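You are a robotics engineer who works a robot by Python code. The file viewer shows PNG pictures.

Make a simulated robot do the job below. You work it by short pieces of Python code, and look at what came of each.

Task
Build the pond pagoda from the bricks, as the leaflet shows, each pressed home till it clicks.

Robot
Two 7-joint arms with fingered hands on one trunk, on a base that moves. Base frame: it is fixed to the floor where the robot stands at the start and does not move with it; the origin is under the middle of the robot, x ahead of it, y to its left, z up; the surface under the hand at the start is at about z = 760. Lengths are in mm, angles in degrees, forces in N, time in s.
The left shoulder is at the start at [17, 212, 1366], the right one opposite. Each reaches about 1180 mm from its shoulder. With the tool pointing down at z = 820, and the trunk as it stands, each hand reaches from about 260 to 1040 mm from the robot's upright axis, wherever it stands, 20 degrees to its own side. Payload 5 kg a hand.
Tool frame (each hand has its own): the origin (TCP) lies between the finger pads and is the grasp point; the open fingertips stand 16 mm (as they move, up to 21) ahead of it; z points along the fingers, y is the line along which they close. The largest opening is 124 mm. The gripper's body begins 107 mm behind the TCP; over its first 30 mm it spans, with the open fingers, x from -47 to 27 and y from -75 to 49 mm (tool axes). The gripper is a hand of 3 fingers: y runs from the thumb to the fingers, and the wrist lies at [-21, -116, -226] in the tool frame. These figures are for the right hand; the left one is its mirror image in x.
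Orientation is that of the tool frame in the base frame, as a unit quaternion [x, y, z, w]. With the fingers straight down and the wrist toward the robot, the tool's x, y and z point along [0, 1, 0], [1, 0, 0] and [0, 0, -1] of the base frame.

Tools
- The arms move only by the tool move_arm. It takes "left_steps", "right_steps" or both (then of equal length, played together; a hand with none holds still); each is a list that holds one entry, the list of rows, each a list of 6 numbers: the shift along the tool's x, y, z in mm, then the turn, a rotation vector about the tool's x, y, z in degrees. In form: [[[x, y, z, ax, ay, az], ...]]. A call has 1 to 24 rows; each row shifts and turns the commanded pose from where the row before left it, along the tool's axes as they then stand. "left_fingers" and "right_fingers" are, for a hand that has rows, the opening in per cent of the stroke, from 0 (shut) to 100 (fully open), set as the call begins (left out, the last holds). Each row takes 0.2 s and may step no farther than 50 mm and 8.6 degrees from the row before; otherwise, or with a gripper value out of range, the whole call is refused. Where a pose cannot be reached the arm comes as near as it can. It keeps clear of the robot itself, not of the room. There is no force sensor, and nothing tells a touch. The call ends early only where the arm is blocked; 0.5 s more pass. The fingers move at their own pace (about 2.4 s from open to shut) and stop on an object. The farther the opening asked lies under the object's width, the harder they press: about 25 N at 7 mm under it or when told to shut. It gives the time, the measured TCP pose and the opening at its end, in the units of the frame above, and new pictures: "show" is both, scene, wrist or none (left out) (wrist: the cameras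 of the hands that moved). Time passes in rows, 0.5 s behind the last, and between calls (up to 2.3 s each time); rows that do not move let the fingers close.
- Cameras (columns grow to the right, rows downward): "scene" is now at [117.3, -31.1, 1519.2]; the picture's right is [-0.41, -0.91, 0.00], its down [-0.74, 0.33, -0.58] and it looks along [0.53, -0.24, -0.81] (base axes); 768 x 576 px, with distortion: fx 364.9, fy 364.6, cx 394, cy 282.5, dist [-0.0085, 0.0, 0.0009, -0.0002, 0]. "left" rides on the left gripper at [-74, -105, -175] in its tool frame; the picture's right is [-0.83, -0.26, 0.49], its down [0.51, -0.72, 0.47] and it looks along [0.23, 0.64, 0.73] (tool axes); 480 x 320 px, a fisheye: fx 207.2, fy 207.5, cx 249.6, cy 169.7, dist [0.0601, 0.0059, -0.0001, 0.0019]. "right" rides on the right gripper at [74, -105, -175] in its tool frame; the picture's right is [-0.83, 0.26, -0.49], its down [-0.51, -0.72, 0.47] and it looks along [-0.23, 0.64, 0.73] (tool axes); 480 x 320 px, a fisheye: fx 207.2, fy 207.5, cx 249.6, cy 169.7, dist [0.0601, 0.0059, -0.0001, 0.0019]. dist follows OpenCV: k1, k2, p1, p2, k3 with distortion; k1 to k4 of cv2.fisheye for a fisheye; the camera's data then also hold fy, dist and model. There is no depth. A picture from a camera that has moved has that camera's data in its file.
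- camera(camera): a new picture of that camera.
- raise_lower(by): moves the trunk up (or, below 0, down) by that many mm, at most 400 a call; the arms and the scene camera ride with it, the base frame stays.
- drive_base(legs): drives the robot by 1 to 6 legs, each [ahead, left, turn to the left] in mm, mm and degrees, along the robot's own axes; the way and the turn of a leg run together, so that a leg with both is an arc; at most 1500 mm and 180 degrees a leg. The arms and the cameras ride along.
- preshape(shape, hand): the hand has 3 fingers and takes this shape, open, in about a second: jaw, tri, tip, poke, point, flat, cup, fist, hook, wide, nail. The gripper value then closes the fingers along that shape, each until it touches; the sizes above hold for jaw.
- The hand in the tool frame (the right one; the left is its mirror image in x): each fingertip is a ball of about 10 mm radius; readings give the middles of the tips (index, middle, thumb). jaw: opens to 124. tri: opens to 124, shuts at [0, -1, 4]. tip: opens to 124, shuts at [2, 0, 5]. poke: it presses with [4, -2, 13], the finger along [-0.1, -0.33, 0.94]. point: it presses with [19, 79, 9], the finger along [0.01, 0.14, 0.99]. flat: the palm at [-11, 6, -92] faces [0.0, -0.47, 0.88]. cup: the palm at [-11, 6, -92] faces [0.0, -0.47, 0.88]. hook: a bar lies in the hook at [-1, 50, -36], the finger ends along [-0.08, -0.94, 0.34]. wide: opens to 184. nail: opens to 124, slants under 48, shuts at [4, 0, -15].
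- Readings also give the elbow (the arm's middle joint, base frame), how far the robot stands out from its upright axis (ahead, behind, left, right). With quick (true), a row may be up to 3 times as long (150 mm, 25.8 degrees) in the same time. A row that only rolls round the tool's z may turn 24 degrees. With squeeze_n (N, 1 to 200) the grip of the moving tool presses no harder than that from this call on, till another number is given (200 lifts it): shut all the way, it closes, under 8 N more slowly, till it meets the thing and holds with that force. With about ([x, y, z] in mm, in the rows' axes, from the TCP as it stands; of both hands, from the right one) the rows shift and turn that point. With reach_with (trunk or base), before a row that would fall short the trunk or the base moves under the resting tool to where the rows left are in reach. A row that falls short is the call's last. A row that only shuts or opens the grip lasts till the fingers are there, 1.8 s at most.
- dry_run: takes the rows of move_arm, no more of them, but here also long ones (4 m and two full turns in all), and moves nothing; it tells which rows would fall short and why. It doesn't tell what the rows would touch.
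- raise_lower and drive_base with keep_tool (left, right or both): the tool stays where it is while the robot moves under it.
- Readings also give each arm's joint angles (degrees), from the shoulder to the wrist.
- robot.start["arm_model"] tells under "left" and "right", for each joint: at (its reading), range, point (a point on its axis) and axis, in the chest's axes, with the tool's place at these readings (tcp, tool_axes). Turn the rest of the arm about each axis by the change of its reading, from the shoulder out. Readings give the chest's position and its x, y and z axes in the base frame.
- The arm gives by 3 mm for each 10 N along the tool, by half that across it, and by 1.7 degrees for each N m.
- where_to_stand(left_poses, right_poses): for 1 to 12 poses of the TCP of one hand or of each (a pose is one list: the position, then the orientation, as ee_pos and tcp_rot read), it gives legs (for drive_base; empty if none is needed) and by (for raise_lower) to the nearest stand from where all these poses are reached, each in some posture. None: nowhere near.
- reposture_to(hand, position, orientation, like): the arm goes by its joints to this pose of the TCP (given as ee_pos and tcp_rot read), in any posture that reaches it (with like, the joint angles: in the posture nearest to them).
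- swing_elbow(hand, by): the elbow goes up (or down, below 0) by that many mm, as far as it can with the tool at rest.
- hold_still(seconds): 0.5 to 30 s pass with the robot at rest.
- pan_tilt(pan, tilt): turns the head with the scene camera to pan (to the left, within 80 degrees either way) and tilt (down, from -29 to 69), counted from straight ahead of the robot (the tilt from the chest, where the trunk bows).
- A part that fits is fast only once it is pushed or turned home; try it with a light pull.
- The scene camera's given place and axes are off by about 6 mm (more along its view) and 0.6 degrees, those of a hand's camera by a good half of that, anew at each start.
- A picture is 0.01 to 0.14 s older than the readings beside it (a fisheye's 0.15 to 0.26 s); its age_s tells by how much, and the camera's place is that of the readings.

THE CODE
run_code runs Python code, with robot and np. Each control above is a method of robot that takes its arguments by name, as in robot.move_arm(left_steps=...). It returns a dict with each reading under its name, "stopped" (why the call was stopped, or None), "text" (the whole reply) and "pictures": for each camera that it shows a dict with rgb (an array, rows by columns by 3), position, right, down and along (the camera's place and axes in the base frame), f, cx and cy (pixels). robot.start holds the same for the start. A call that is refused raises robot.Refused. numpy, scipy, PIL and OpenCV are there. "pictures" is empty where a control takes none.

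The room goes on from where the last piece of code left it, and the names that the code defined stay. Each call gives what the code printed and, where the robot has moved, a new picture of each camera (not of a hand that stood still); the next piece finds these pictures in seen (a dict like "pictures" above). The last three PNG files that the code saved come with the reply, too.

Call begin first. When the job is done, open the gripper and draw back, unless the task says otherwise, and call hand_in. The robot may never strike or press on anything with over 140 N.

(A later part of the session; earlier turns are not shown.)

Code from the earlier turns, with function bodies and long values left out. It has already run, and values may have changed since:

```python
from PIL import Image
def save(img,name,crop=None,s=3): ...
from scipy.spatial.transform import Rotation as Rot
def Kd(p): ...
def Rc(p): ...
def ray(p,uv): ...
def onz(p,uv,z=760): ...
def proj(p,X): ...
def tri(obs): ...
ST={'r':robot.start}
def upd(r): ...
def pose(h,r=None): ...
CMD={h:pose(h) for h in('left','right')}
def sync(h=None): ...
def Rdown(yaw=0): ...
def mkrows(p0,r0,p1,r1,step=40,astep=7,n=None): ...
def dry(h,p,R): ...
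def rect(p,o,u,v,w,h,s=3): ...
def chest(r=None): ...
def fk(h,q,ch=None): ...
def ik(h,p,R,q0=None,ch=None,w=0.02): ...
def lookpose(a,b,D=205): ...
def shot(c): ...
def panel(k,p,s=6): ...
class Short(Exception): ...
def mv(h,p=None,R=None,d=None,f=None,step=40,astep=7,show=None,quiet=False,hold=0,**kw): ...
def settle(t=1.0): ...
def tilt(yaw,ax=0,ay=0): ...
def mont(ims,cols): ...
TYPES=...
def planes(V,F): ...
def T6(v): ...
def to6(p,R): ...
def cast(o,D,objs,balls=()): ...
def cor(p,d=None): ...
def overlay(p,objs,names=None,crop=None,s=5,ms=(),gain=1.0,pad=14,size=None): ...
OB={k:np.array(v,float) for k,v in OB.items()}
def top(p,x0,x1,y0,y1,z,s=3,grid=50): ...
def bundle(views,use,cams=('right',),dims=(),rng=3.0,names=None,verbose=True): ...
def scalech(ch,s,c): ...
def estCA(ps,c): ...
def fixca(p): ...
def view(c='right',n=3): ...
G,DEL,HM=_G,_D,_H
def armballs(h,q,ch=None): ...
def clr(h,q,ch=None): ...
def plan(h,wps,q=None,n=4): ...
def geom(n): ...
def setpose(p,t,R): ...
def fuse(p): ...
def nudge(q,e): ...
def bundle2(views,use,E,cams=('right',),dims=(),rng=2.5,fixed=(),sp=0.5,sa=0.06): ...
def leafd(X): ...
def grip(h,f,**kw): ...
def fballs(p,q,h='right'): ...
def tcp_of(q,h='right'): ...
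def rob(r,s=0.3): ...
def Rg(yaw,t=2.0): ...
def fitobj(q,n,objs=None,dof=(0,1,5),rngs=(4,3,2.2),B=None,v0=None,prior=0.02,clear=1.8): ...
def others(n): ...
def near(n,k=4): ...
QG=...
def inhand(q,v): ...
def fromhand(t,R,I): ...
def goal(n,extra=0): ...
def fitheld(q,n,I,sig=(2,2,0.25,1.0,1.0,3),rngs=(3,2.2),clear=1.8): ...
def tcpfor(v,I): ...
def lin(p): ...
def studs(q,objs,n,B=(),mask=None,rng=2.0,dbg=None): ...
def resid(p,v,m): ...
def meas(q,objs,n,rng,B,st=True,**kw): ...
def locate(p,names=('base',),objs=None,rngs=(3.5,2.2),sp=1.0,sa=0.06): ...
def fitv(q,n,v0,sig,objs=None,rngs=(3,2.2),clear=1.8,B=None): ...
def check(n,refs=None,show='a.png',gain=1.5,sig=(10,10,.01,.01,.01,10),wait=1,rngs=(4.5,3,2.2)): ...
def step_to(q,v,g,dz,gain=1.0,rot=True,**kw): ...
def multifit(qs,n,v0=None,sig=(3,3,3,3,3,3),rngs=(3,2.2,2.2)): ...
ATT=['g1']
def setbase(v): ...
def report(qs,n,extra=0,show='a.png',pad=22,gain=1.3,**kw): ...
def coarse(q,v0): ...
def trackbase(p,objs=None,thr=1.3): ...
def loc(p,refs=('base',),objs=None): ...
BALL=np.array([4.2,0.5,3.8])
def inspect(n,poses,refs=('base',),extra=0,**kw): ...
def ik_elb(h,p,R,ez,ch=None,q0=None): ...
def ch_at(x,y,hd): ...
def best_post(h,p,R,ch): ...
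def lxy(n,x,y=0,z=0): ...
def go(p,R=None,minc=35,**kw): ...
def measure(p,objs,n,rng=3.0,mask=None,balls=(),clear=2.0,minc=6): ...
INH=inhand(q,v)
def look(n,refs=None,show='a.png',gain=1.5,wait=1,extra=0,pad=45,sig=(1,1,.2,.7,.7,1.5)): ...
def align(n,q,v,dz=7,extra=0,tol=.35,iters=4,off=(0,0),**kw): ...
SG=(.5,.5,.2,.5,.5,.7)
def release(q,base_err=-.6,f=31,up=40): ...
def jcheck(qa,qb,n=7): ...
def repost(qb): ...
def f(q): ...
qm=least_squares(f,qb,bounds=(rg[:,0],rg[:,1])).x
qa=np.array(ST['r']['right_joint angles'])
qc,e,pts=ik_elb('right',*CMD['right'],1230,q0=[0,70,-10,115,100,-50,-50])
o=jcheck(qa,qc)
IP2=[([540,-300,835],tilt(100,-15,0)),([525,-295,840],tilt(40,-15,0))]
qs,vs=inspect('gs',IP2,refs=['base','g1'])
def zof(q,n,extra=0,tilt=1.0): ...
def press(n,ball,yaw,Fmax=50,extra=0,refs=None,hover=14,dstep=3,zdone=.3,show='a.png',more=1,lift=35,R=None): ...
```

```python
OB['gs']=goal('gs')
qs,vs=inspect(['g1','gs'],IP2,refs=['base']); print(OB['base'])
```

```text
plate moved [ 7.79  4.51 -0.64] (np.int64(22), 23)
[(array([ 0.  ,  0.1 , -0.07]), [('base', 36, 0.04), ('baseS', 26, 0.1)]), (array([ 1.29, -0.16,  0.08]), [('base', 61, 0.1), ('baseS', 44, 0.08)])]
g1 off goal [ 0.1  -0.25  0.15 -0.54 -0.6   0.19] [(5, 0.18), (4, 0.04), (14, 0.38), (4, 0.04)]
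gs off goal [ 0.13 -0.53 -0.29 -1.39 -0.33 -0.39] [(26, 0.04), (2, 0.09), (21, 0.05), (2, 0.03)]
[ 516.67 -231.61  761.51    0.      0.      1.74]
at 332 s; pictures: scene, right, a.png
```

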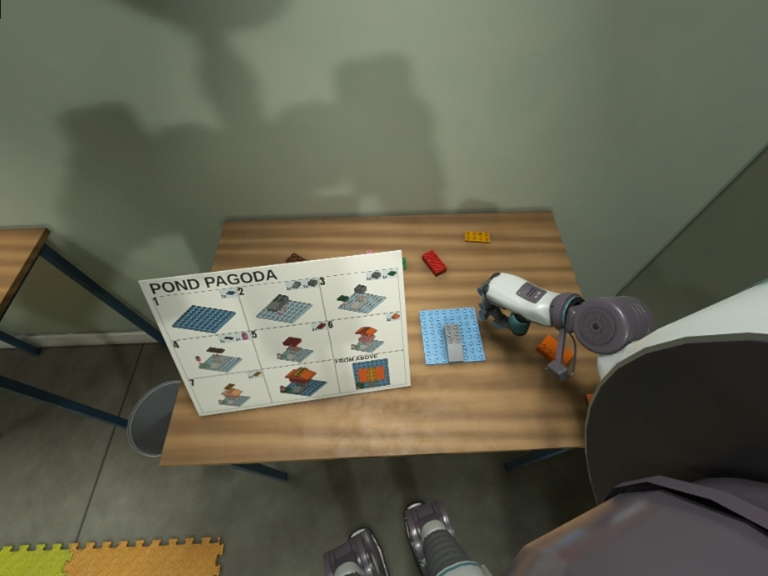

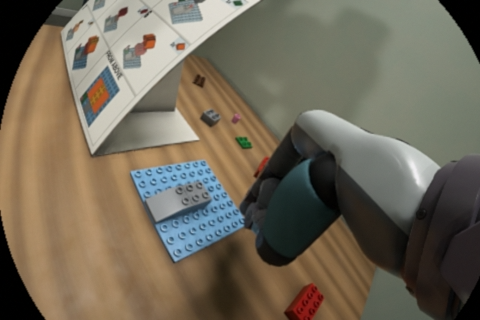

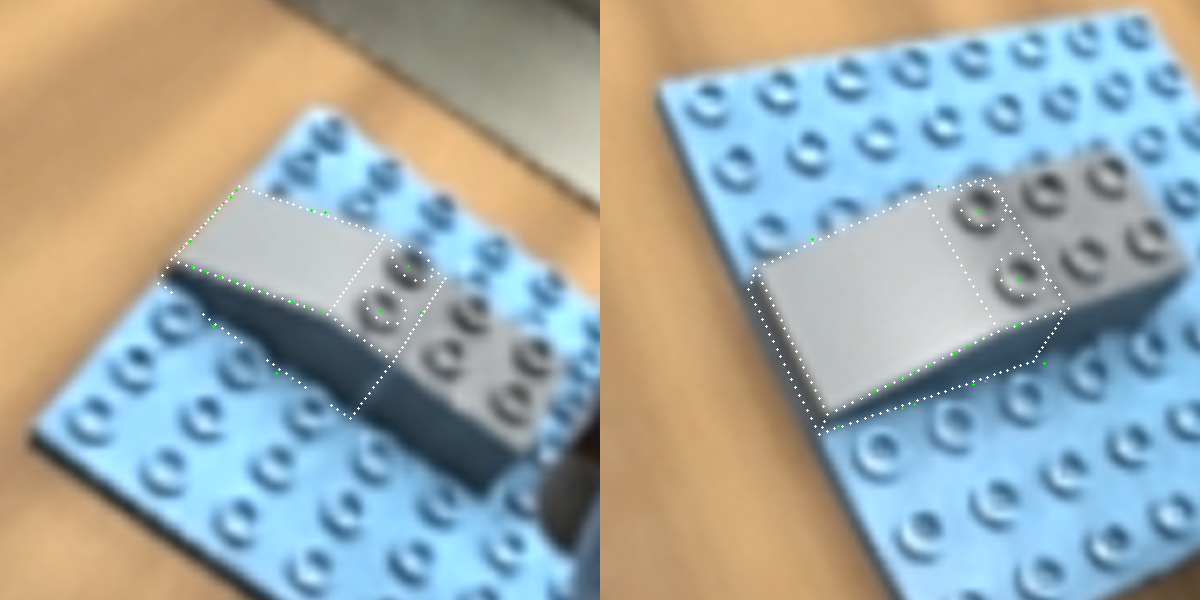

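```python
go([640,-300,880],Rg(90),step=30)
upd(robot.preshape(shape='tri',hand='right')); grip('right',40)
n='g2'; yaw=OB[n][5]+90
W=[([690,-160,860],Rg(108)),([*OB[n][:2],825],Rg(yaw)),([*OB[n][:2],781],Rg(yaw))]
plan('right',W)
```

```text
right at [ 639.4 -300.9  880.2] err [-0.6 -0.9  0.2] aerr [ 0.06  0.23 -0.23] w 0.0 j [3.8, 44.7, 7.2, 110.3, 80.2, -82.7, -58.9]
    (143, 'fing', 'wall', 175, 'table', 186) [269.2, -612.9, 1027.6]
[ 690. -160.  860.] q [ 26.  36. -13.  98.  76. -91. -67.] e 0.0 elb [ 382. -506.  998.] end (95, 'fing', 'wall', 89, 'table', 158) worst (95, 'fing')
[656.56 -57.04 825.  ] q [ 30.  29. -22.  96.  71. -90. -69.] e 0.0 elb [ 395. -440.  974.] end (46, 'fing', 'wall', 107, 'table', 134) worst (46, 'fing')
[656.56 -57.04 781.  ] q [ 29.  28. -23.  92.  70. -87. -73.] e 0.0 elb [ 385. -435.  967.] end (41, 'fing', 'wall', 107, 'table', 127) worst (41, 'fing')
at 337 s; pictures: scene, right
```

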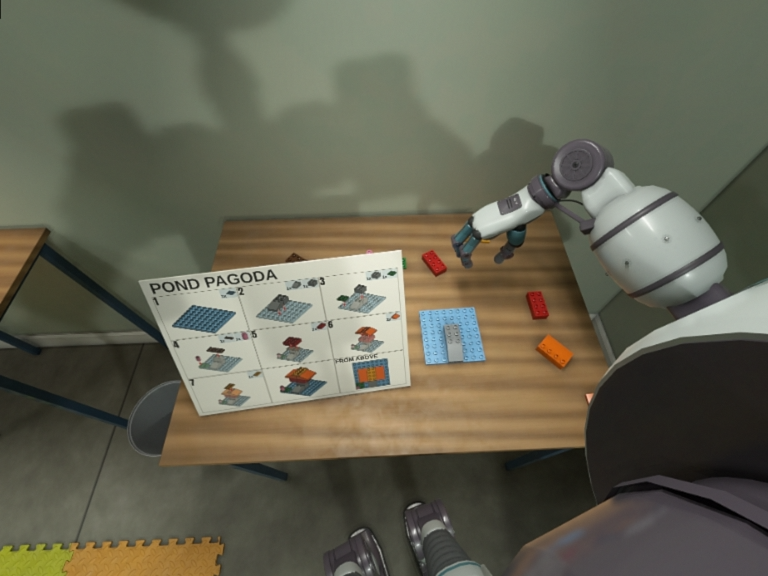

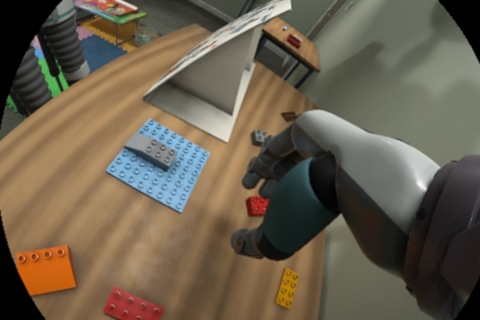

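```python
go(*W[0],step=30); go([*OB[n][:2],815],Rg(yaw),step=20,minc=25)
q,v,k=check(n,refs=['green','pink','base'])
```

```text
right at [ 689.9 -161.8  859.1] err [-0.1 -1.8 -0.9] aerr [ 0.08  0.04 -0.05] w 48.0 j [26.6, 36.9, -14.0, 98.1, 77.0, -89.6, -67.2]
    (96, 'fing', 'wall', 88, 'table', 163) [386.3, -508.2, 1000.6]
right at [656.7 -57.7 814.5] err [ 0.14 -0.66 -0.5 ] aerr [ 0.03  0.38 -0.43] w 48.0 j [30.0, 29.0, -23.1, 94.8, 71.4, -88.7, -69.5]
    (45, 'fing', 'wall', 106, 'table', 136) [393.1, -441.3, 977.9]
tcp [657.13 -58.44 813.95] -cmd [ 0.57 -1.4  -1.05] e [ 0.48 -0.28 -0.62] [('green', 36, 0.08), ('greenS', 3, 0.2), ('pink', 8, 0.11), ('base', 22, 0.15), ('baseS', 3, 0.3)] 
   g2 [656.28 -57.21 761.51  -0.     0.    26.16] moved [-0.28 -0.16  0.   -0.    0.    0.19] [('E', 37, 0.08), ('S', 3, 0.08)]
at 342 s; pictures: scene, right, a.png
```

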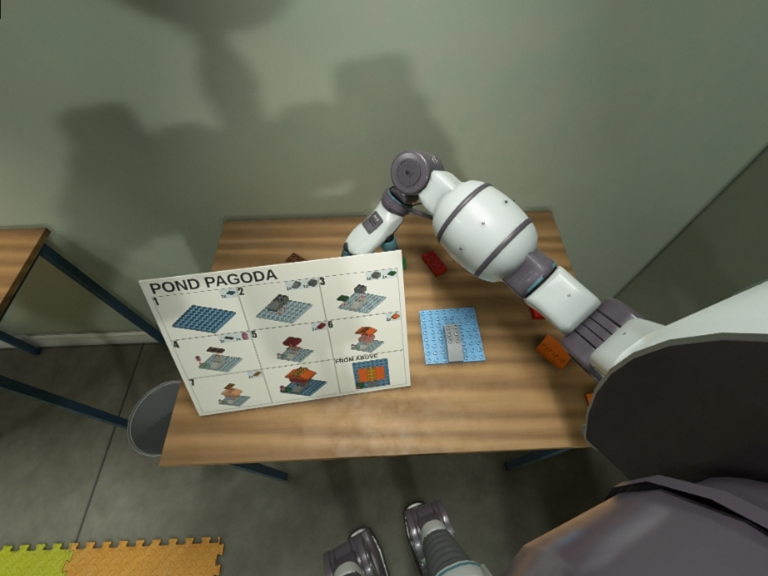

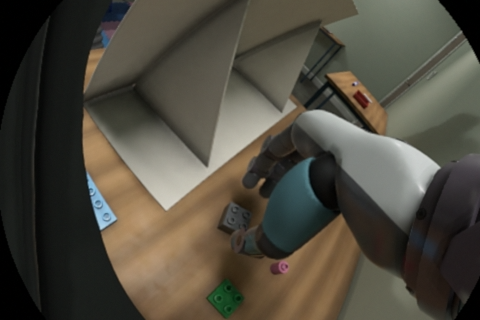

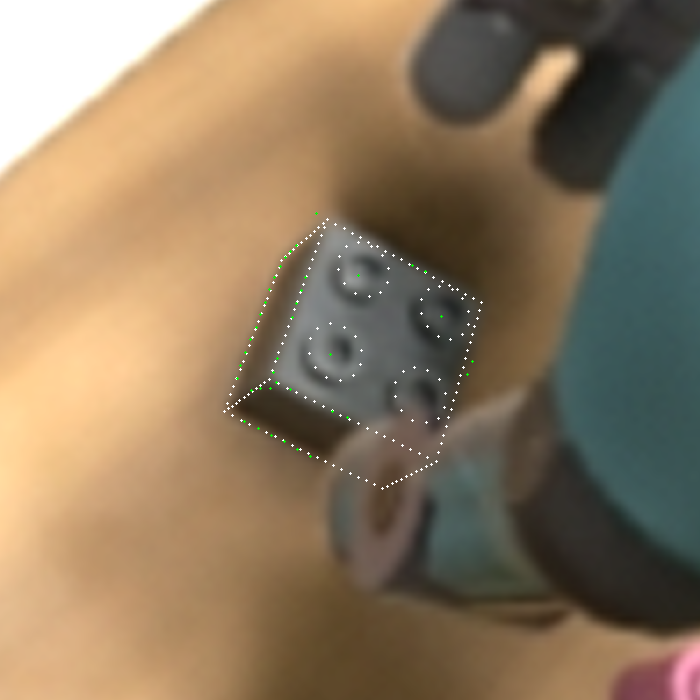

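```python
def pick(n,q,v,dyaw,z,refs,loc=(0,0),sq=12,t=2.0,minc=25,show='a.png'):
    global INH,QG
    OB[n]=v; err=tcp_of(q)[0]-CMD['right'][0]; pg=lxy(n,*loc); R=Rg(v[5]+dyaw,t)
    go(np.r_[pg[:2],z]-err,R,step=7,minc=minc,quiet=True)
    q,v,k=check(n,refs=refs,show=None,rngs=(3,2.2)); d=np.r_[pg[:2],z]-tcp_of(q)[0]; print('aim err',-d)
    if k<15 or np.abs(v-OB[n])[:2].max()>2: raise Short('part not where expected')
    if np.abs(d).max()>1: mv('right',d=d*.8,quiet=True)
    r=grip('right',0,squeeze_n=sq); r=settle(1); print(r['right_width'],r['right_fingertips'])
    q,v,k=check(n,refs=refs,sig=(3,3,.1,1,1,3),show=show,wait=0); INH=inhand(q,v); QG=q; print('in hand',INH[0])
    return q,v
def lifted(n,refs,up=45,show='b.png',sig=(1,1,.2,1.5,1.5,2),minc=25):
    global INH
    go(CMD['right'][0]+[0,0,up],step=8,minc=minc,quiet=True)
    settle(1); p=view(); t,R=tcp_of(cor(fuse(p))); q=locate(p,refs,{**OB,n:fromhand(t,R,INH)}); t,R=tcp_of(q); v0=fromhand(t,R,INH); v,ms,st=fitv(q,n,v0,sig); print('slip',v-v0,'pose',v,st,p['r']['right_width'])
    if show: Image.fromarray(overlay(q,{**OB,n:v},[n],size=700,pad=30,ms=ms,gain=1.4)).save(show)
    return q,v
q,v=pick(n,q,v,90,779.7,['green','pink'])
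q,v=lifted(n,['green','pink']); INH=inhand(q,v)
```

```text
(42, 'fing', 'wall', 106, 'table', 130) [386.5, -436.6, 971.8]
tcp [656.22 -56.28 780.54] -cmd [ 0.51 -0.47 -0.21] e [ 0.35 -0.55 -0.2 ] [('green', 46, 0.05), ('greenS', 3, 0.15), ('pink', 9, 0.07)] 
   g2 [656.27 -57.16 761.51  -0.     0.    26.44] moved [-0.01  0.05 -0.   -0.    0.    0.27] [('E', 39, 0.06), ('S', 2, 0.07)]
aim err [-0.06  0.93  0.84]
27.7 [[11.8, 22.4, 5.4], [-12.3, 22.6, 4.8], [0.2, -25.4, 2.5]]
tcp [656.26 -56.28 780.52] -cmd [ 0.55 -0.47 -0.23] e [ 0.38 -0.54 -0.23] [('green', 46, 0.06), ('greenS', 3, 0.14), ('pink', 9, 0.05)] 
   g2 [656.2  -57.67 761.51  -0.02   0.45  26.  ] moved [-0.08 -0.46 -0.   -0.02  0.45 -0.17] [('E', 30, 0.08), ('S', 2, 0.08)]
in hand [ 0.51 -1.89 18.96]
    (46, 'fing', 'wall', 106, 'table', 136) [398.9, -442.8, 977.7]
slip [ 0.38  0.26  0.   -0.24 -0.76 -0.05] pose [656.56 -56.69 805.55  -0.2   -0.32  25.84] [('E', 27, 0.04), ('S', 2, 0.04)] 27.7
at 349 s; pictures: scene, right, a.png, b.png
```

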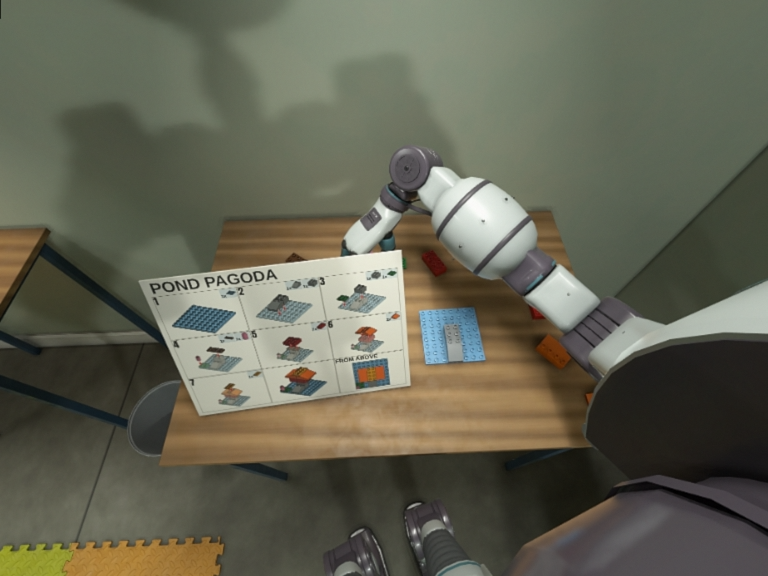

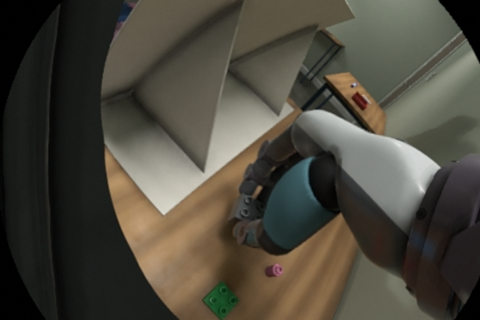

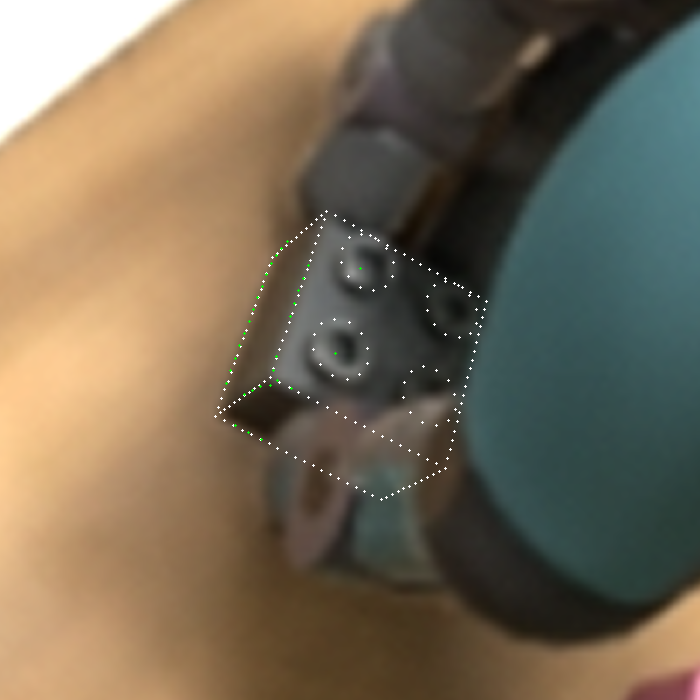

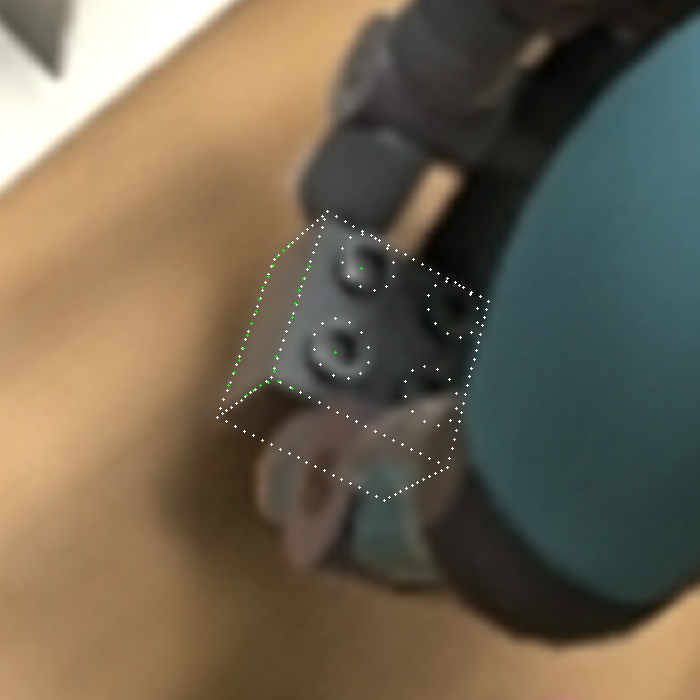

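```python
t,R=tcpfor(goal(n),INH)
W=[([690,-160,850],Rg(108)),([660,-270,855],Rg(96)),([t[0],-262,850],R),(t+[0,0,22],R)]
plan('right',W)
for w in W: go(*w,step=25,minc=5,quiet=True)
q,v=look(n,sig=SG,show=None)
q,v=align(n,q,v,dz=6.5,sig=SG,iters=3,tol=.5)
```

```text
[ 690. -160.  850.] q [ 26.  36. -14.  98.  76. -89. -68.] e 0.0 elb [ 381. -508.  998.] end (94, 'fing', 'wall', 89, 'table', 158) worst (46, 'fing')
[ 660. -270.  855.] q [ 11.  43.  -0. 105.  79. -84. -64.] e 0.0 elb [ 303. -589. 1015.] end (138, 'fing', 'wall', 143, 'table', 175) worst (107, 'fing')
[ 516.95 -262.    850.  ] q [-10.  40.   9. 124.  74. -79. -56.] e 0.0 elb [ 174. -622. 1014.] end (50, 'fing', 'wall', 293, 'table', 196) worst (50, 'fing')
[ 516.95 -230.53  828.13] q [ -8.  38.   4. 123.  70. -78. -55.] e 0.0 elb [ 180. -602.  997.] end (32, 'fing', 'wall', 293, 'table', 178) worst (32, 'fing')
    (93, 'fing', 'wall', 89, 'table', 158) [378.7, -509.0, 998.9]
    (138, 'fing', 'wall', 143, 'table', 178) [299.1, -589.5, 1020.1]
    (50, 'fing', 'wall', 293, 'table', 201) [175.7, -624.0, 1018.8]
    (33, 'fing', 'wall', 289, 'table', 184) [186.7, -607.7, 1004.6]
tcp-cmd [ 1.02  0.57 -0.84] e [ 0.63 -0.93 -0.32] [('base', 69, 0.1), ('baseS', 26, 0.18), ('g1', 7, 0.17), ('gs', 39, 0.07), ('gsS', 2, 0.37)] 
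   slip [-0.13 -0.22 -0.02  0.16  0.1   0.13] [('E', 15, 0.04), ('S', 1, 0.33)] | OFF [ 0.75  0.3  21.14  0.01  0.51 -0.38] w 27.6
tcp-cmd [ 0.55  0.39 -0.22] e [ 1.23  0.17 -0.11] [('base', 75, 0.07), ('baseS', 23, 0.18), ('g1', 1, 0.05), ('gs', 27, 0.07), ('gsS', 2, 0.29)] 
   slip [ 0.03 -0.1   0.    0.15  0.04  0.07] [('E', 13, 0.04), ('S', 2, 0.27)] | OFF [-0.3  -0.08  7.15 -0.03  0.41  0.12] w 27.6
at 358 s; pictures: scene, right, a.png
```

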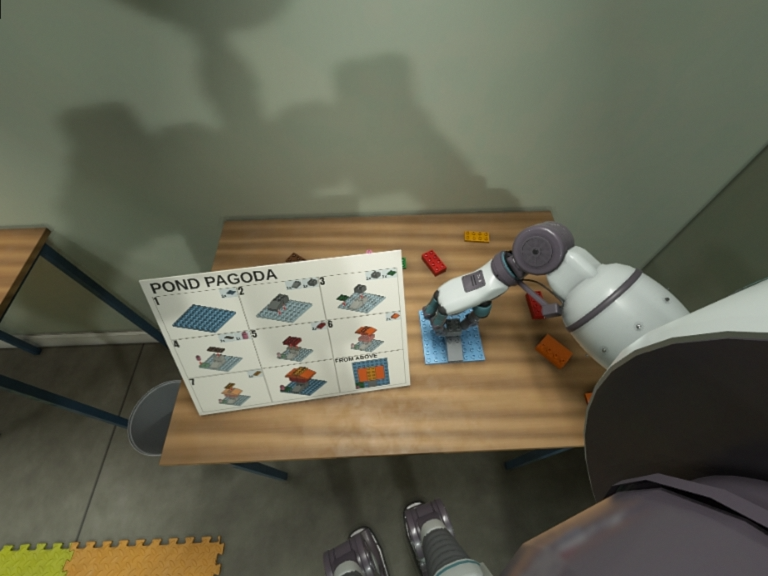

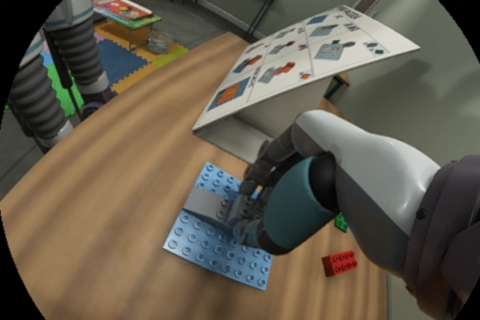

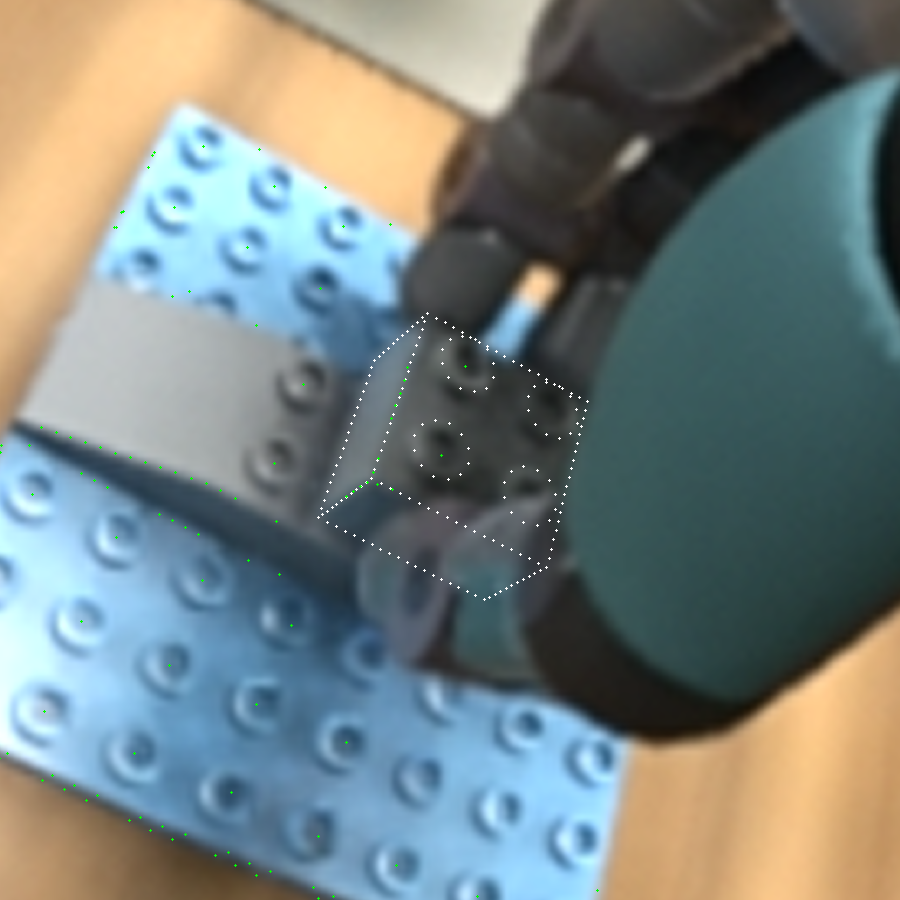

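```python
def push(n,steps,extra=0,stop=.3,**kw):
    for dz in steps:
        mv('right',d=[0,0,-dz],step=4,quiet=True); q,v=look(n,sig=SG,extra=extra,wait=.6,**kw)
        if (v-goal(n,extra))[2]<stop: break
    return q,v
q,v=push(n,[3,2.5,2])
grip('right',0,squeeze_n=25)
q,v=push(n,[2,2,2,2,2],stop=-.8)
```

```text
tcp-cmd [0.67 0.31 0.42] e [0.76 0.09 0.06] [('base', 77, 0.08), ('baseS', 23, 0.17), ('g1', 1, 0.12), ('gs', 27, 0.07), ('gsS', 2, 0.18)] 
   slip [ 0.08 -0.1   0.    0.12  0.03  0.04] [('E', 14, 0.06), ('S', 2, 0.26)] | OFF [-0.14 -0.14  4.79 -0.06  0.46  0.1 ] w 27.6
tcp-cmd [0.67 0.46 1.64] e [ 1.15 -0.07 -0.25] [('base', 77, 0.08), ('baseS', 23, 0.15), ('g1', 2, 0.13), ('gs', 32, 0.09), ('gsS', 2, 0.2)] 
   slip [ 0.27  0.06  0.03  0.07  0.12 -0.13] [('E', 14, 0.05), ('S', 2, 0.09)] | OFF [ 0.08  0.16  3.54 -0.11  0.46 -0.04] w 27.6
tcp-cmd [0.69 0.56 2.98] e [ 0.63  0.03 -0.22] [('base', 79, 0.07), ('baseS', 23, 0.16), ('g1', 4, 0.14), ('gs', 29, 0.08), ('gsS', 2, 0.15)] 
   slip [ 0.43  0.31  0.06  0.03  0.35 -0.08] [('E', 14, 0.13), ('S', 2, 0.14)] | OFF [ 0.27  0.51  2.9  -0.14  0.62 -0.04] w 27.6
tcp-cmd [0.32 0.64 3.42] e [-0.12  0.05 -0.01] [('base', 80, 0.09), ('baseS', 23, 0.17), ('g1', 3, 0.15), ('gs', 31, 0.07), ('gsS', 2, 0.17)] 
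   slip [ 0.74  0.36  0.08 -0.05  0.31 -0.01] [('E', 14, 0.08), ('S', 2, 0.21)] | OFF [ 0.22  0.64  1.37 -0.23  0.6   0.07] w 26.0
tcp-cmd [0.19 0.63 4.13] e [ 1.2  -0.26 -0.37] [('base', 79, 0.1), ('baseS', 23, 0.14), ('g1', 2, 0.16), ('gs', 30, 0.06), ('gsS', 2, 0.13)] 
   slip [ 0.85  0.5   0.11 -0.16  0.31  0.11] [('E', 14, 0.06), ('S', 2, 0.15)] | OFF [ 0.2   0.77  0.1  -0.33  0.58  0.2 ] w 26.0
tcp-cmd [0.02 0.6  5.64] e [ 1.22 -0.14 -0.48] [('base', 80, 0.09), ('baseS', 23, 0.16), ('g1', 1, 0.1), ('gs', 30, 0.06), ('gsS', 2, 0.22)] 
   slip [ 0.86  0.44  0.1  -0.08  0.4   0.17] [('E', 14, 0.04), ('S', 2, 0.16)] | OFF [ 0.03  0.71 -0.39 -0.18  0.67  0.24] w 26.0
tcp-cmd [0.02 0.63 7.43] e [ 0.53  0.27 -0.49] [('base', 80, 0.1), ('baseS', 23, 0.15), ('g1', 3, 0.16), ('gs', 28, 0.05), ('gsS', 2, 0.2)] 
   slip [ 0.79  0.35  0.09 -0.08  0.18  0.3 ] [('E', 17, 0.07), ('S', 2, 0.17)] | OFF [-0.02  0.65 -0.62 -0.18  0.38  0.37] w 26.0
tcp-cmd [0.03 0.87 9.07] e [ 0.61 -0.28 -0.34] [('base', 80, 0.1), ('baseS', 23, 0.19), ('g1', 1, 0.11), ('gs', 29, 0.05), ('gsS', 2, 0.19)] 
   slip [ 0.96  0.37  0.09 -0.19  0.35  0.38] [('E', 14, 0.08), ('S', 2, 0.07)] | OFF [ 0.15  0.89 -0.97 -0.31  0.6   0.51] w 26.0
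at 367 s; pictures: scene, right, a.png
```

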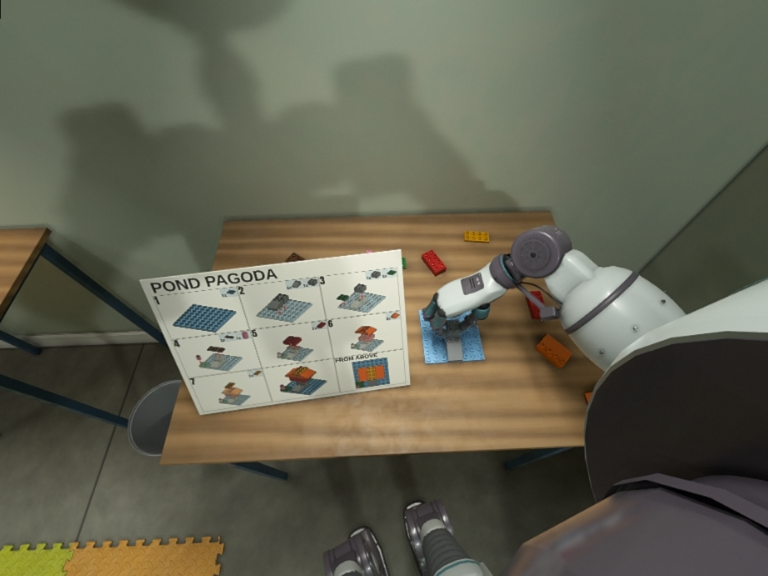

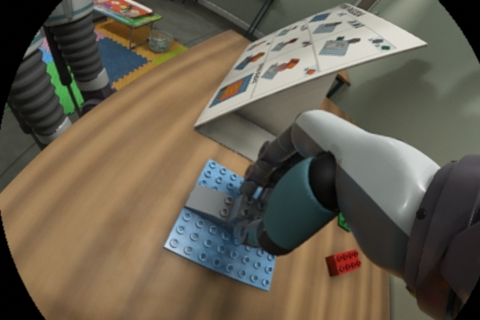

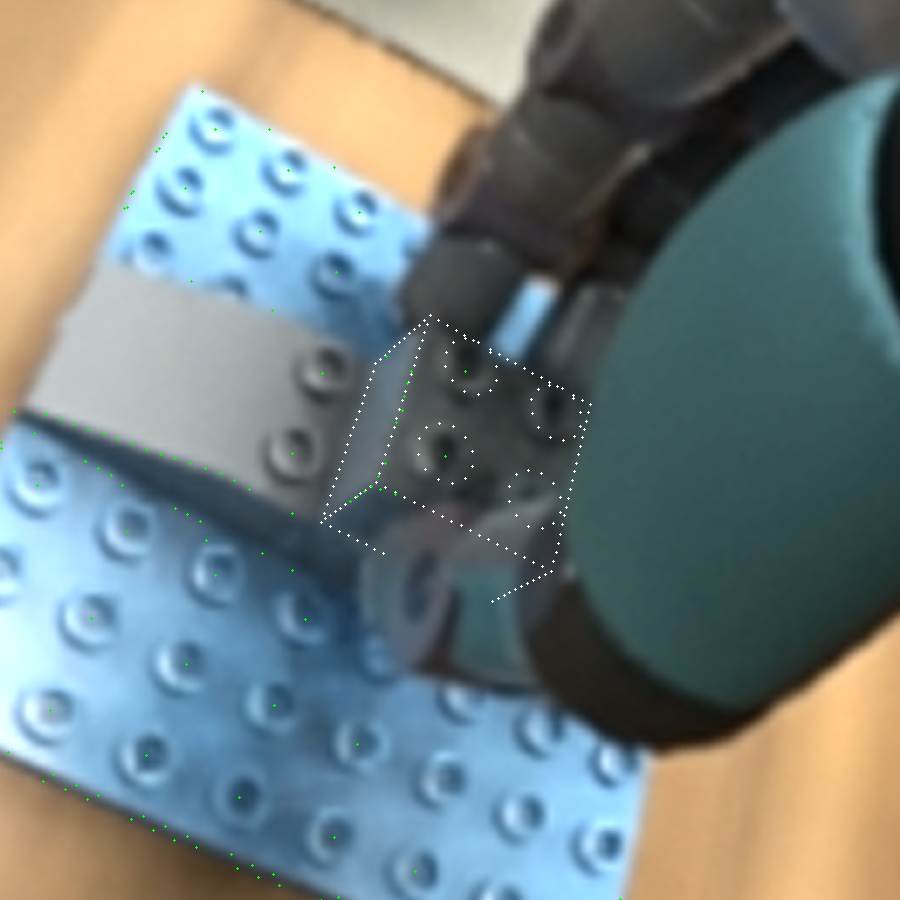

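```python
def release(q,base_err=-.6,f=33,up=40):
    ez=(tcp_of(q)[0]-CMD['right'][0])[2]
    mv('right',d=[0,0,max(0,ez-base_err)],step=2,quiet=True,hold=2)
    grip('right',f); mv('right',d=[0,0,12],step=3,quiet=True); mv('right',d=[0,0,up-12],step=10,quiet=True)
release(q,base_err=0.3)
OB[n]=goal(n); ATT.append(n)
IP2=[([550,-305,850],tilt(100,-15,0)),([535,-300,855],tilt(40,-15,0))]
qs,vs=inspect(['g2'],IP2,refs=['base']); print(OB['base'])
```

```text
[(array([ 1.15,  0.21, -0.  ]), [('base', 26, 0.1), ('baseS', 30, 0.09)]), (array([ 0.22, -0.73, -0.98]), [('base', 58, 0.12), ('baseS', 40, 0.07)])]
g2 off goal [ 0.06 -0.12 -0.01 -0.57 -0.11 -0.35] [(12, 0.34), (3, 0.02), (26, 0.08), (4, 0.06)]
[ 516.67 -231.61  761.51    0.      0.      1.74]
at 377 s; pictures: scene, right, a.png
```

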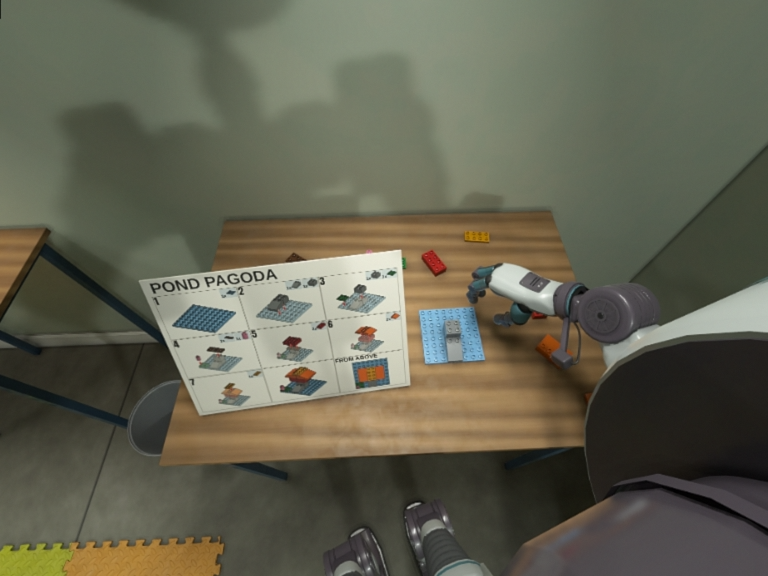

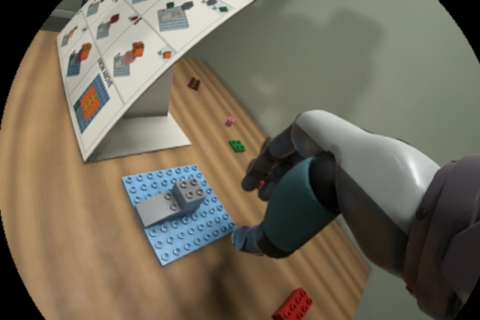

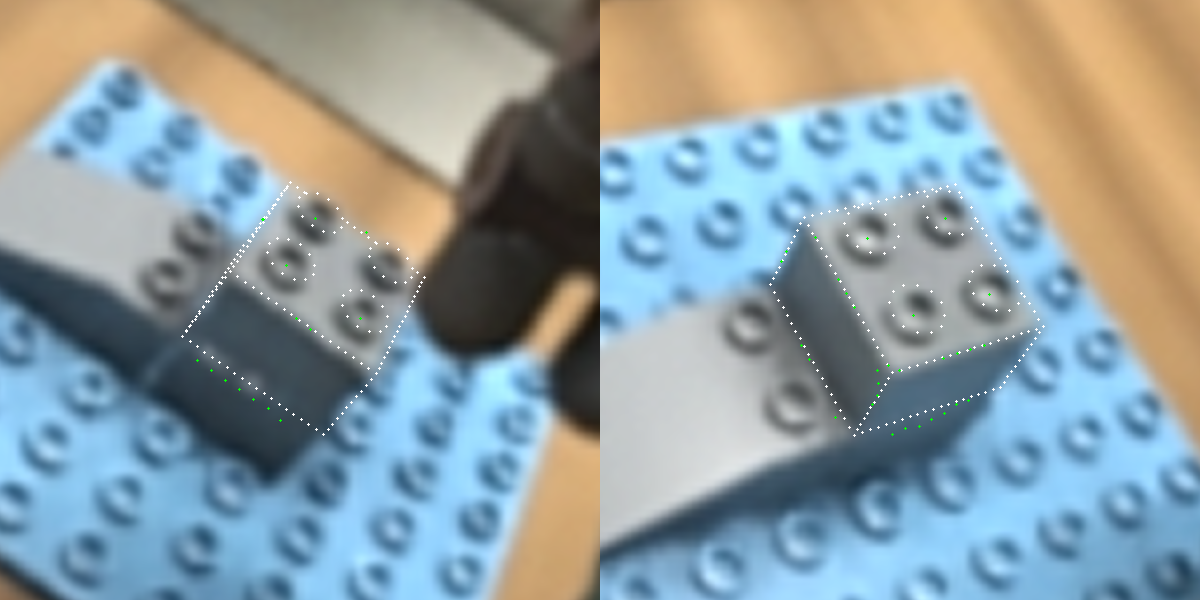

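```python
go([600,-290,880],Rg(70),step=30,quiet=True)
upd(robot.preshape(shape='nail',hand='right')); grip('right',34); r=settle(1); print(r['right_width'],r['right_fingertips'])
n='green'; g=goal(n); print(g)
plan('right',[([500,-270,850],Rg(10)),([g[0],g[1]-4,800],Rg(2)),([g[0],g[1]-4,768],Rg(2))]); dry('right',[g[0],g[1]-4,800],Rg(2))
NX=3.3
yaw=OB[n][5]+90; pg=OB[n][:3]-Rg(yaw).apply([NX,-.5,0])
W=[([690,-200,850],Rg(88)),([pg[0],pg[1],790],Rg(yaw))]; plan('right',W)
for w in W: go(*w,step=25,quiet=True)
q,v,k=check(n,refs=['base','pink','r1'])
```

```text
(123, 'fing', 'wall', 243, 'table', 191) [192.0, -606.7, 1003.7]
41.9 [[3.1, 31.5, -15.2], [-13.3, -3.5, -56.4], [3.2, -31.8, -15.9]]
[ 467.24 -185.08  767.91    0.      0.      1.74]
[ 500. -270.  850.] q [-20.   1.  15. 141.   9. -73.   1.] e 0.0 elb [ -33. -385.  936.] end (117, 'hand', 'wall', 301, 'table', 180) worst (117, 'fing')
[ 467.24 -189.08  800.  ] q [-23. -12.   4. 137. -12. -64.   6.] e 0.0 elb [ -89. -277.  955.] end (35, 'hand', 'wall', 334, 'table', 175) worst (35, 'hand')
[ 467.24 -189.08  768.  ] q [-23. -12.   5. 134. -12. -60.   7.] e 0.0 elb [ -93. -280.  957.] end (33, 'hand', 'wall', 334, 'table', 151) worst (33, 'hand')
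every row is in reach
right fingertips at the last pose, as now bent (base frame): [[498.0, -184.0, 817.0], [462.0, -201.0, 858.0], [435.0, -186.0, 816.0]]
[ 690. -200.  850.] q [ 17.  37.  -5. 104.  70. -82. -54.] e 0.0 elb [ 326. -534.  988.] end (130, 'hand', 'wall', 130, 'table', 148) worst (119, 'fing')
[ 717.38 -127.54  790.  ] q [ 23.  30. -12.  94.  64. -78. -57.] e 0.0 elb [ 353. -470.  966.] end (125, 'fing', 'wall', 101, 'table', 126) worst (124, 'fing')
    (131, 'hand', 'wall', 129, 'table', 150) [329.7, -538.3, 989.8]
    (127, 'fing', 'wall', 100, 'table', 130) [356.6, -474.4, 970.7]
tcp [ 717.91 -127.63  790.49] -cmd [ 0.53 -0.09  0.49] e [ 0.97 -0.49 -0.2 ] [('base', 75, 0.04), ('baseS', 22, 0.15), ('r1', 82, 0.1), ('r1S', 5, 0.11)] 
   green [ 713.74 -128.29  761.51   -0.      0.     -1.12] moved [-0.33 -0.33  0.   -0.    0.    0.26] [('E', 28, 0.03), ('S', 3, 0.12)]
at 387 s; pictures: scene, right, a.png
```

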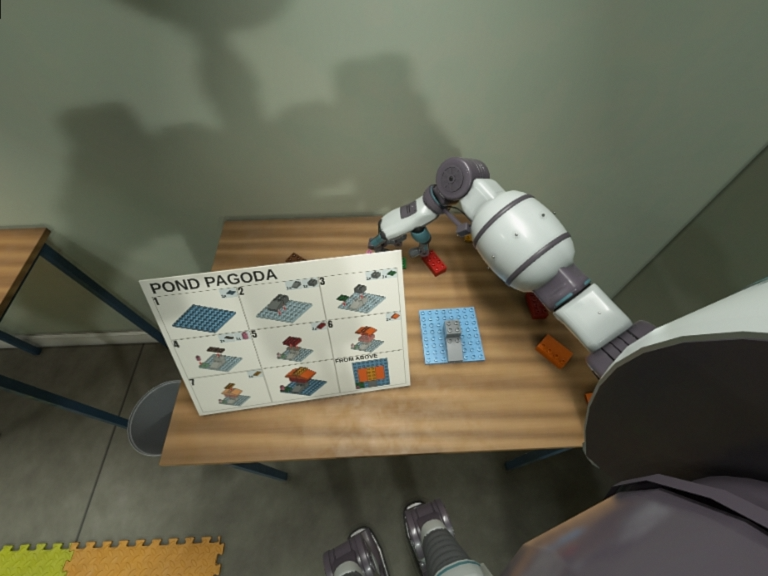

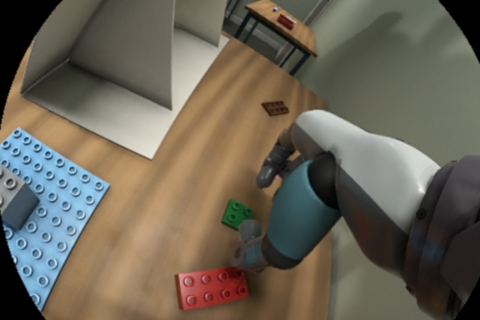

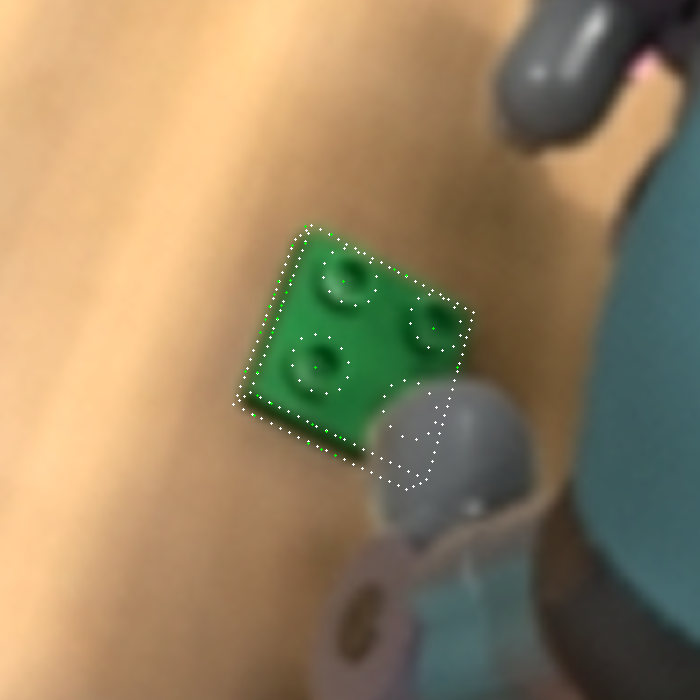

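```python
OB[n]=v
mv('right',d=[0,0,35],step=12,quiet=True); upd(robot.preshape(shape='poke',hand='right'))
def drag(n,dxy,yaw,refs,R=None,over=1.2,dyaw=0):
    R=R or Rdown(yaw); tg=OB[n][:3]+[0,0,G[TYPES[n][2]]+9]-R.apply(BALL)
    go(tg+[0,0,12],R,step=10,quiet=True,minc=20); settle(1); q=locate(view(n=2),refs); err=tcp_of(q)[0]-CMD['right'][0]
    v,ms,st=fitv(q,n,OB[n],(10,10,.01,.01,.01,10)); print('err',err,'part',v-OB[n],st)
    mv('right',tg-err+[0,0,-over],step=3,quiet=True); settle(.7); q=locate(view(n=2),refs); print('contact',tcp_of(q)[0]-tg,'load',(tcp_of(q)[0]-CMD['right'][0]-err)[2]*3.3)
    go(CMD['right'][0]+[*dxy,0],Rot.from_euler('z',dyaw,degrees=True)*R,step=5,astep=3,quiet=True,minc=20); settle(.5)
    mv('right',d=[0,0,8],step=2,quiet=True); mv('right',d=[0,0,30],step=10,quiet=True); OB[n][:2]+=dxy; OB[n][5]+=dyaw
drag(n,(-48,0),89,['base','r1'])
q,v,k=check(n,refs=['base','r1'],rngs=(6,4,3,2.2))
```

```text
(124, 'cam', 'wall', 99, 'table', 131) [358.7, -473.8, 969.5]
err [ 0.14  0.43 -0.69] part [-0.18 -0.    0.    0.   -0.    0.07] [('E', 30, 0.05), ('S', 2, 0.12)]
contact [-0.29  0.04 -0.11] load 3.58345772536162
    (79, 'fing', 'wall', 147, 'table', 123) [324.1, -490.6, 962.7]
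tcp [ 670.59 -129.4   818.98] -cmd [ 0.81 -0.11  0.78] e [ 0.75 -0.02 -0.58] [('base', 75, 0.15), ('baseS', 36, 0.12), ('r1', 43, 0.1), ('r1S', 7, 0.28)] 
   green [ 665.49 -126.99  761.51    0.      0.      1.15] moved [-0.25  1.3   0.    0.   -0.    2.27] [('E', 28, 0.04), ('S', 3, 0.06)]
at 400 s; pictures: scene, right, a.png
```

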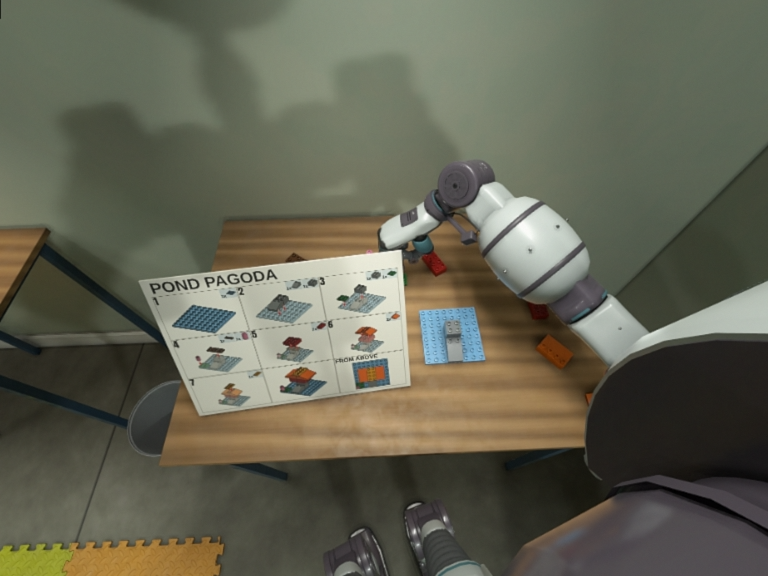

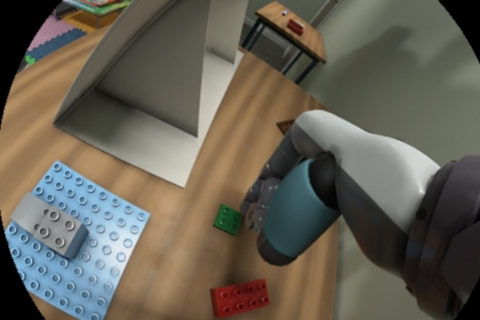

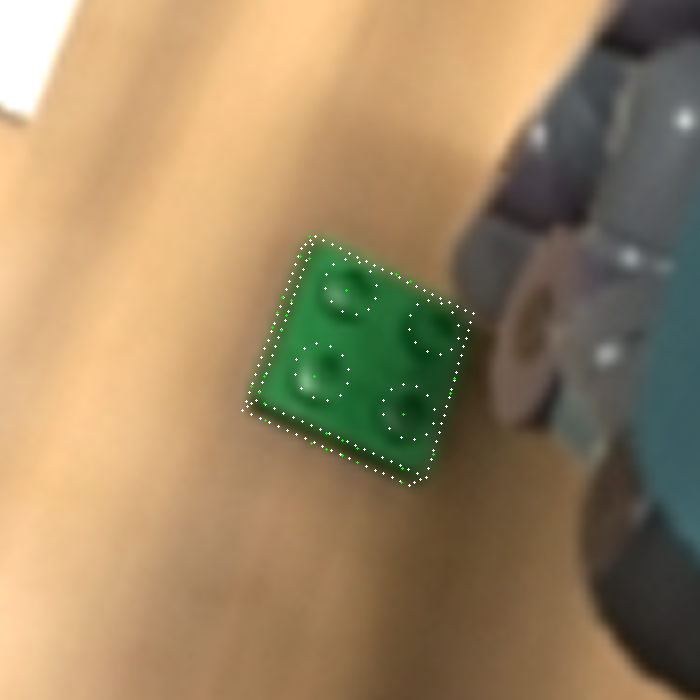

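```python
OB[n]=v
upd(robot.preshape(shape='nail',hand='right')); grip('right',35)
yaw=OB[n][5]+90; pg=OB[n][:3]-Rg(yaw).apply([NX,-.5,-15.5]); print(pg)
go([pg[0],pg[1],775],Rg(yaw),step=10,quiet=True)
q,v,k=check(n,refs=['base','r1'],show=None); OB[n]=v; err=tcp_of(q)[0]-CMD['right'][0]; pg=OB[n][:3]-Rg(yaw).apply([NX,-.5,-15.5])
for z in(764,761,759,757,755,753):
    mv('right',np.r_[pg[:2],z]-err,step=4,quiet=True); settle(.7); q=locate(view(n=2),['base','r1','green']); t=tcp_of(q)[0]; print(z,t,t[:2]-pg[:2],q['stat'][-2:],ST['r']['right_fingertips'])
    if t[2]-z>1.3: break
Image.fromarray(overlay(q,OB,[n],size=800,pad=35,gain=1.5)).save('a.png')
```

```text
[ 668.77 -125.89  746.04]
    (73, 'fing', 'wall', 143, 'table', 122) [323.8, -491.3, 961.1]
tcp [ 669.14 -126.05  775.3 ] -cmd [ 0.37 -0.16  0.3 ] e [-0.05 -1.07 -0.78] [('base', 97, 0.07), ('baseS', 31, 0.11), ('r1', 38, 0.12), ('r1S', 5, 0.34)] 
   green [ 665.57 -127.1   761.51    0.     -0.     -0.2 ] moved [ 0.08 -0.11  0.    0.   -0.   -1.35] [('E', 23, 0.06), ('S', 3, 0.05)]
764 [ 668.26 -126.45  763.39] [-0.59 -0.45] [('green', 26, 0.07), ('greenS', 2, 0.24)] [[3.5, 31.7, -14.3], [-11.6, -4.2, -57.2], [2.3, -32.1, -16.3]]
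761 [ 668.25 -126.48  760.32] [-0.6  -0.48] [('green', 26, 0.06), ('greenS', 2, 0.09)] [[3.5, 31.7, -14.3], [-11.6, -4.2, -57.2], [2.3, -32.1, -16.3]]
759 [ 668.28 -126.43  758.38] [-0.57 -0.44] [('green', 26, 0.05), ('greenS', 2, 0.21)] [[3.5, 31.7, -14.3], [-11.6, -4.2, -57.2], [2.3, -32.1, -16.3]]
757 [ 668.25 -126.43  756.33] [-0.6  -0.44] [('green', 26, 0.04), ('greenS', 2, 0.06)] [[3.5, 31.7, -14.3], [-11.6, -4.2, -57.2], [2.3, -32.1, -16.3]]
755 [ 669.25 -126.4   754.88] [ 0.4  -0.41] [('green', 27, 0.03), ('greenS', 2, 0.12)] [[3.9, 31.2, -13.9], [-11.6, -4.2, -57.2], [2.3, -32.1, -16.3]]
753 [ 669.08 -126.26  754.69] [ 0.24 -0.27] [('green', 29, 0.05), ('greenS', 2, 0.2)] [[3.1, 31.5, -15.0], [-11.6, -4.2, -57.2], [2.4, -31.4, -17.0]]
at 413 s; pictures: scene, right, a.png
```

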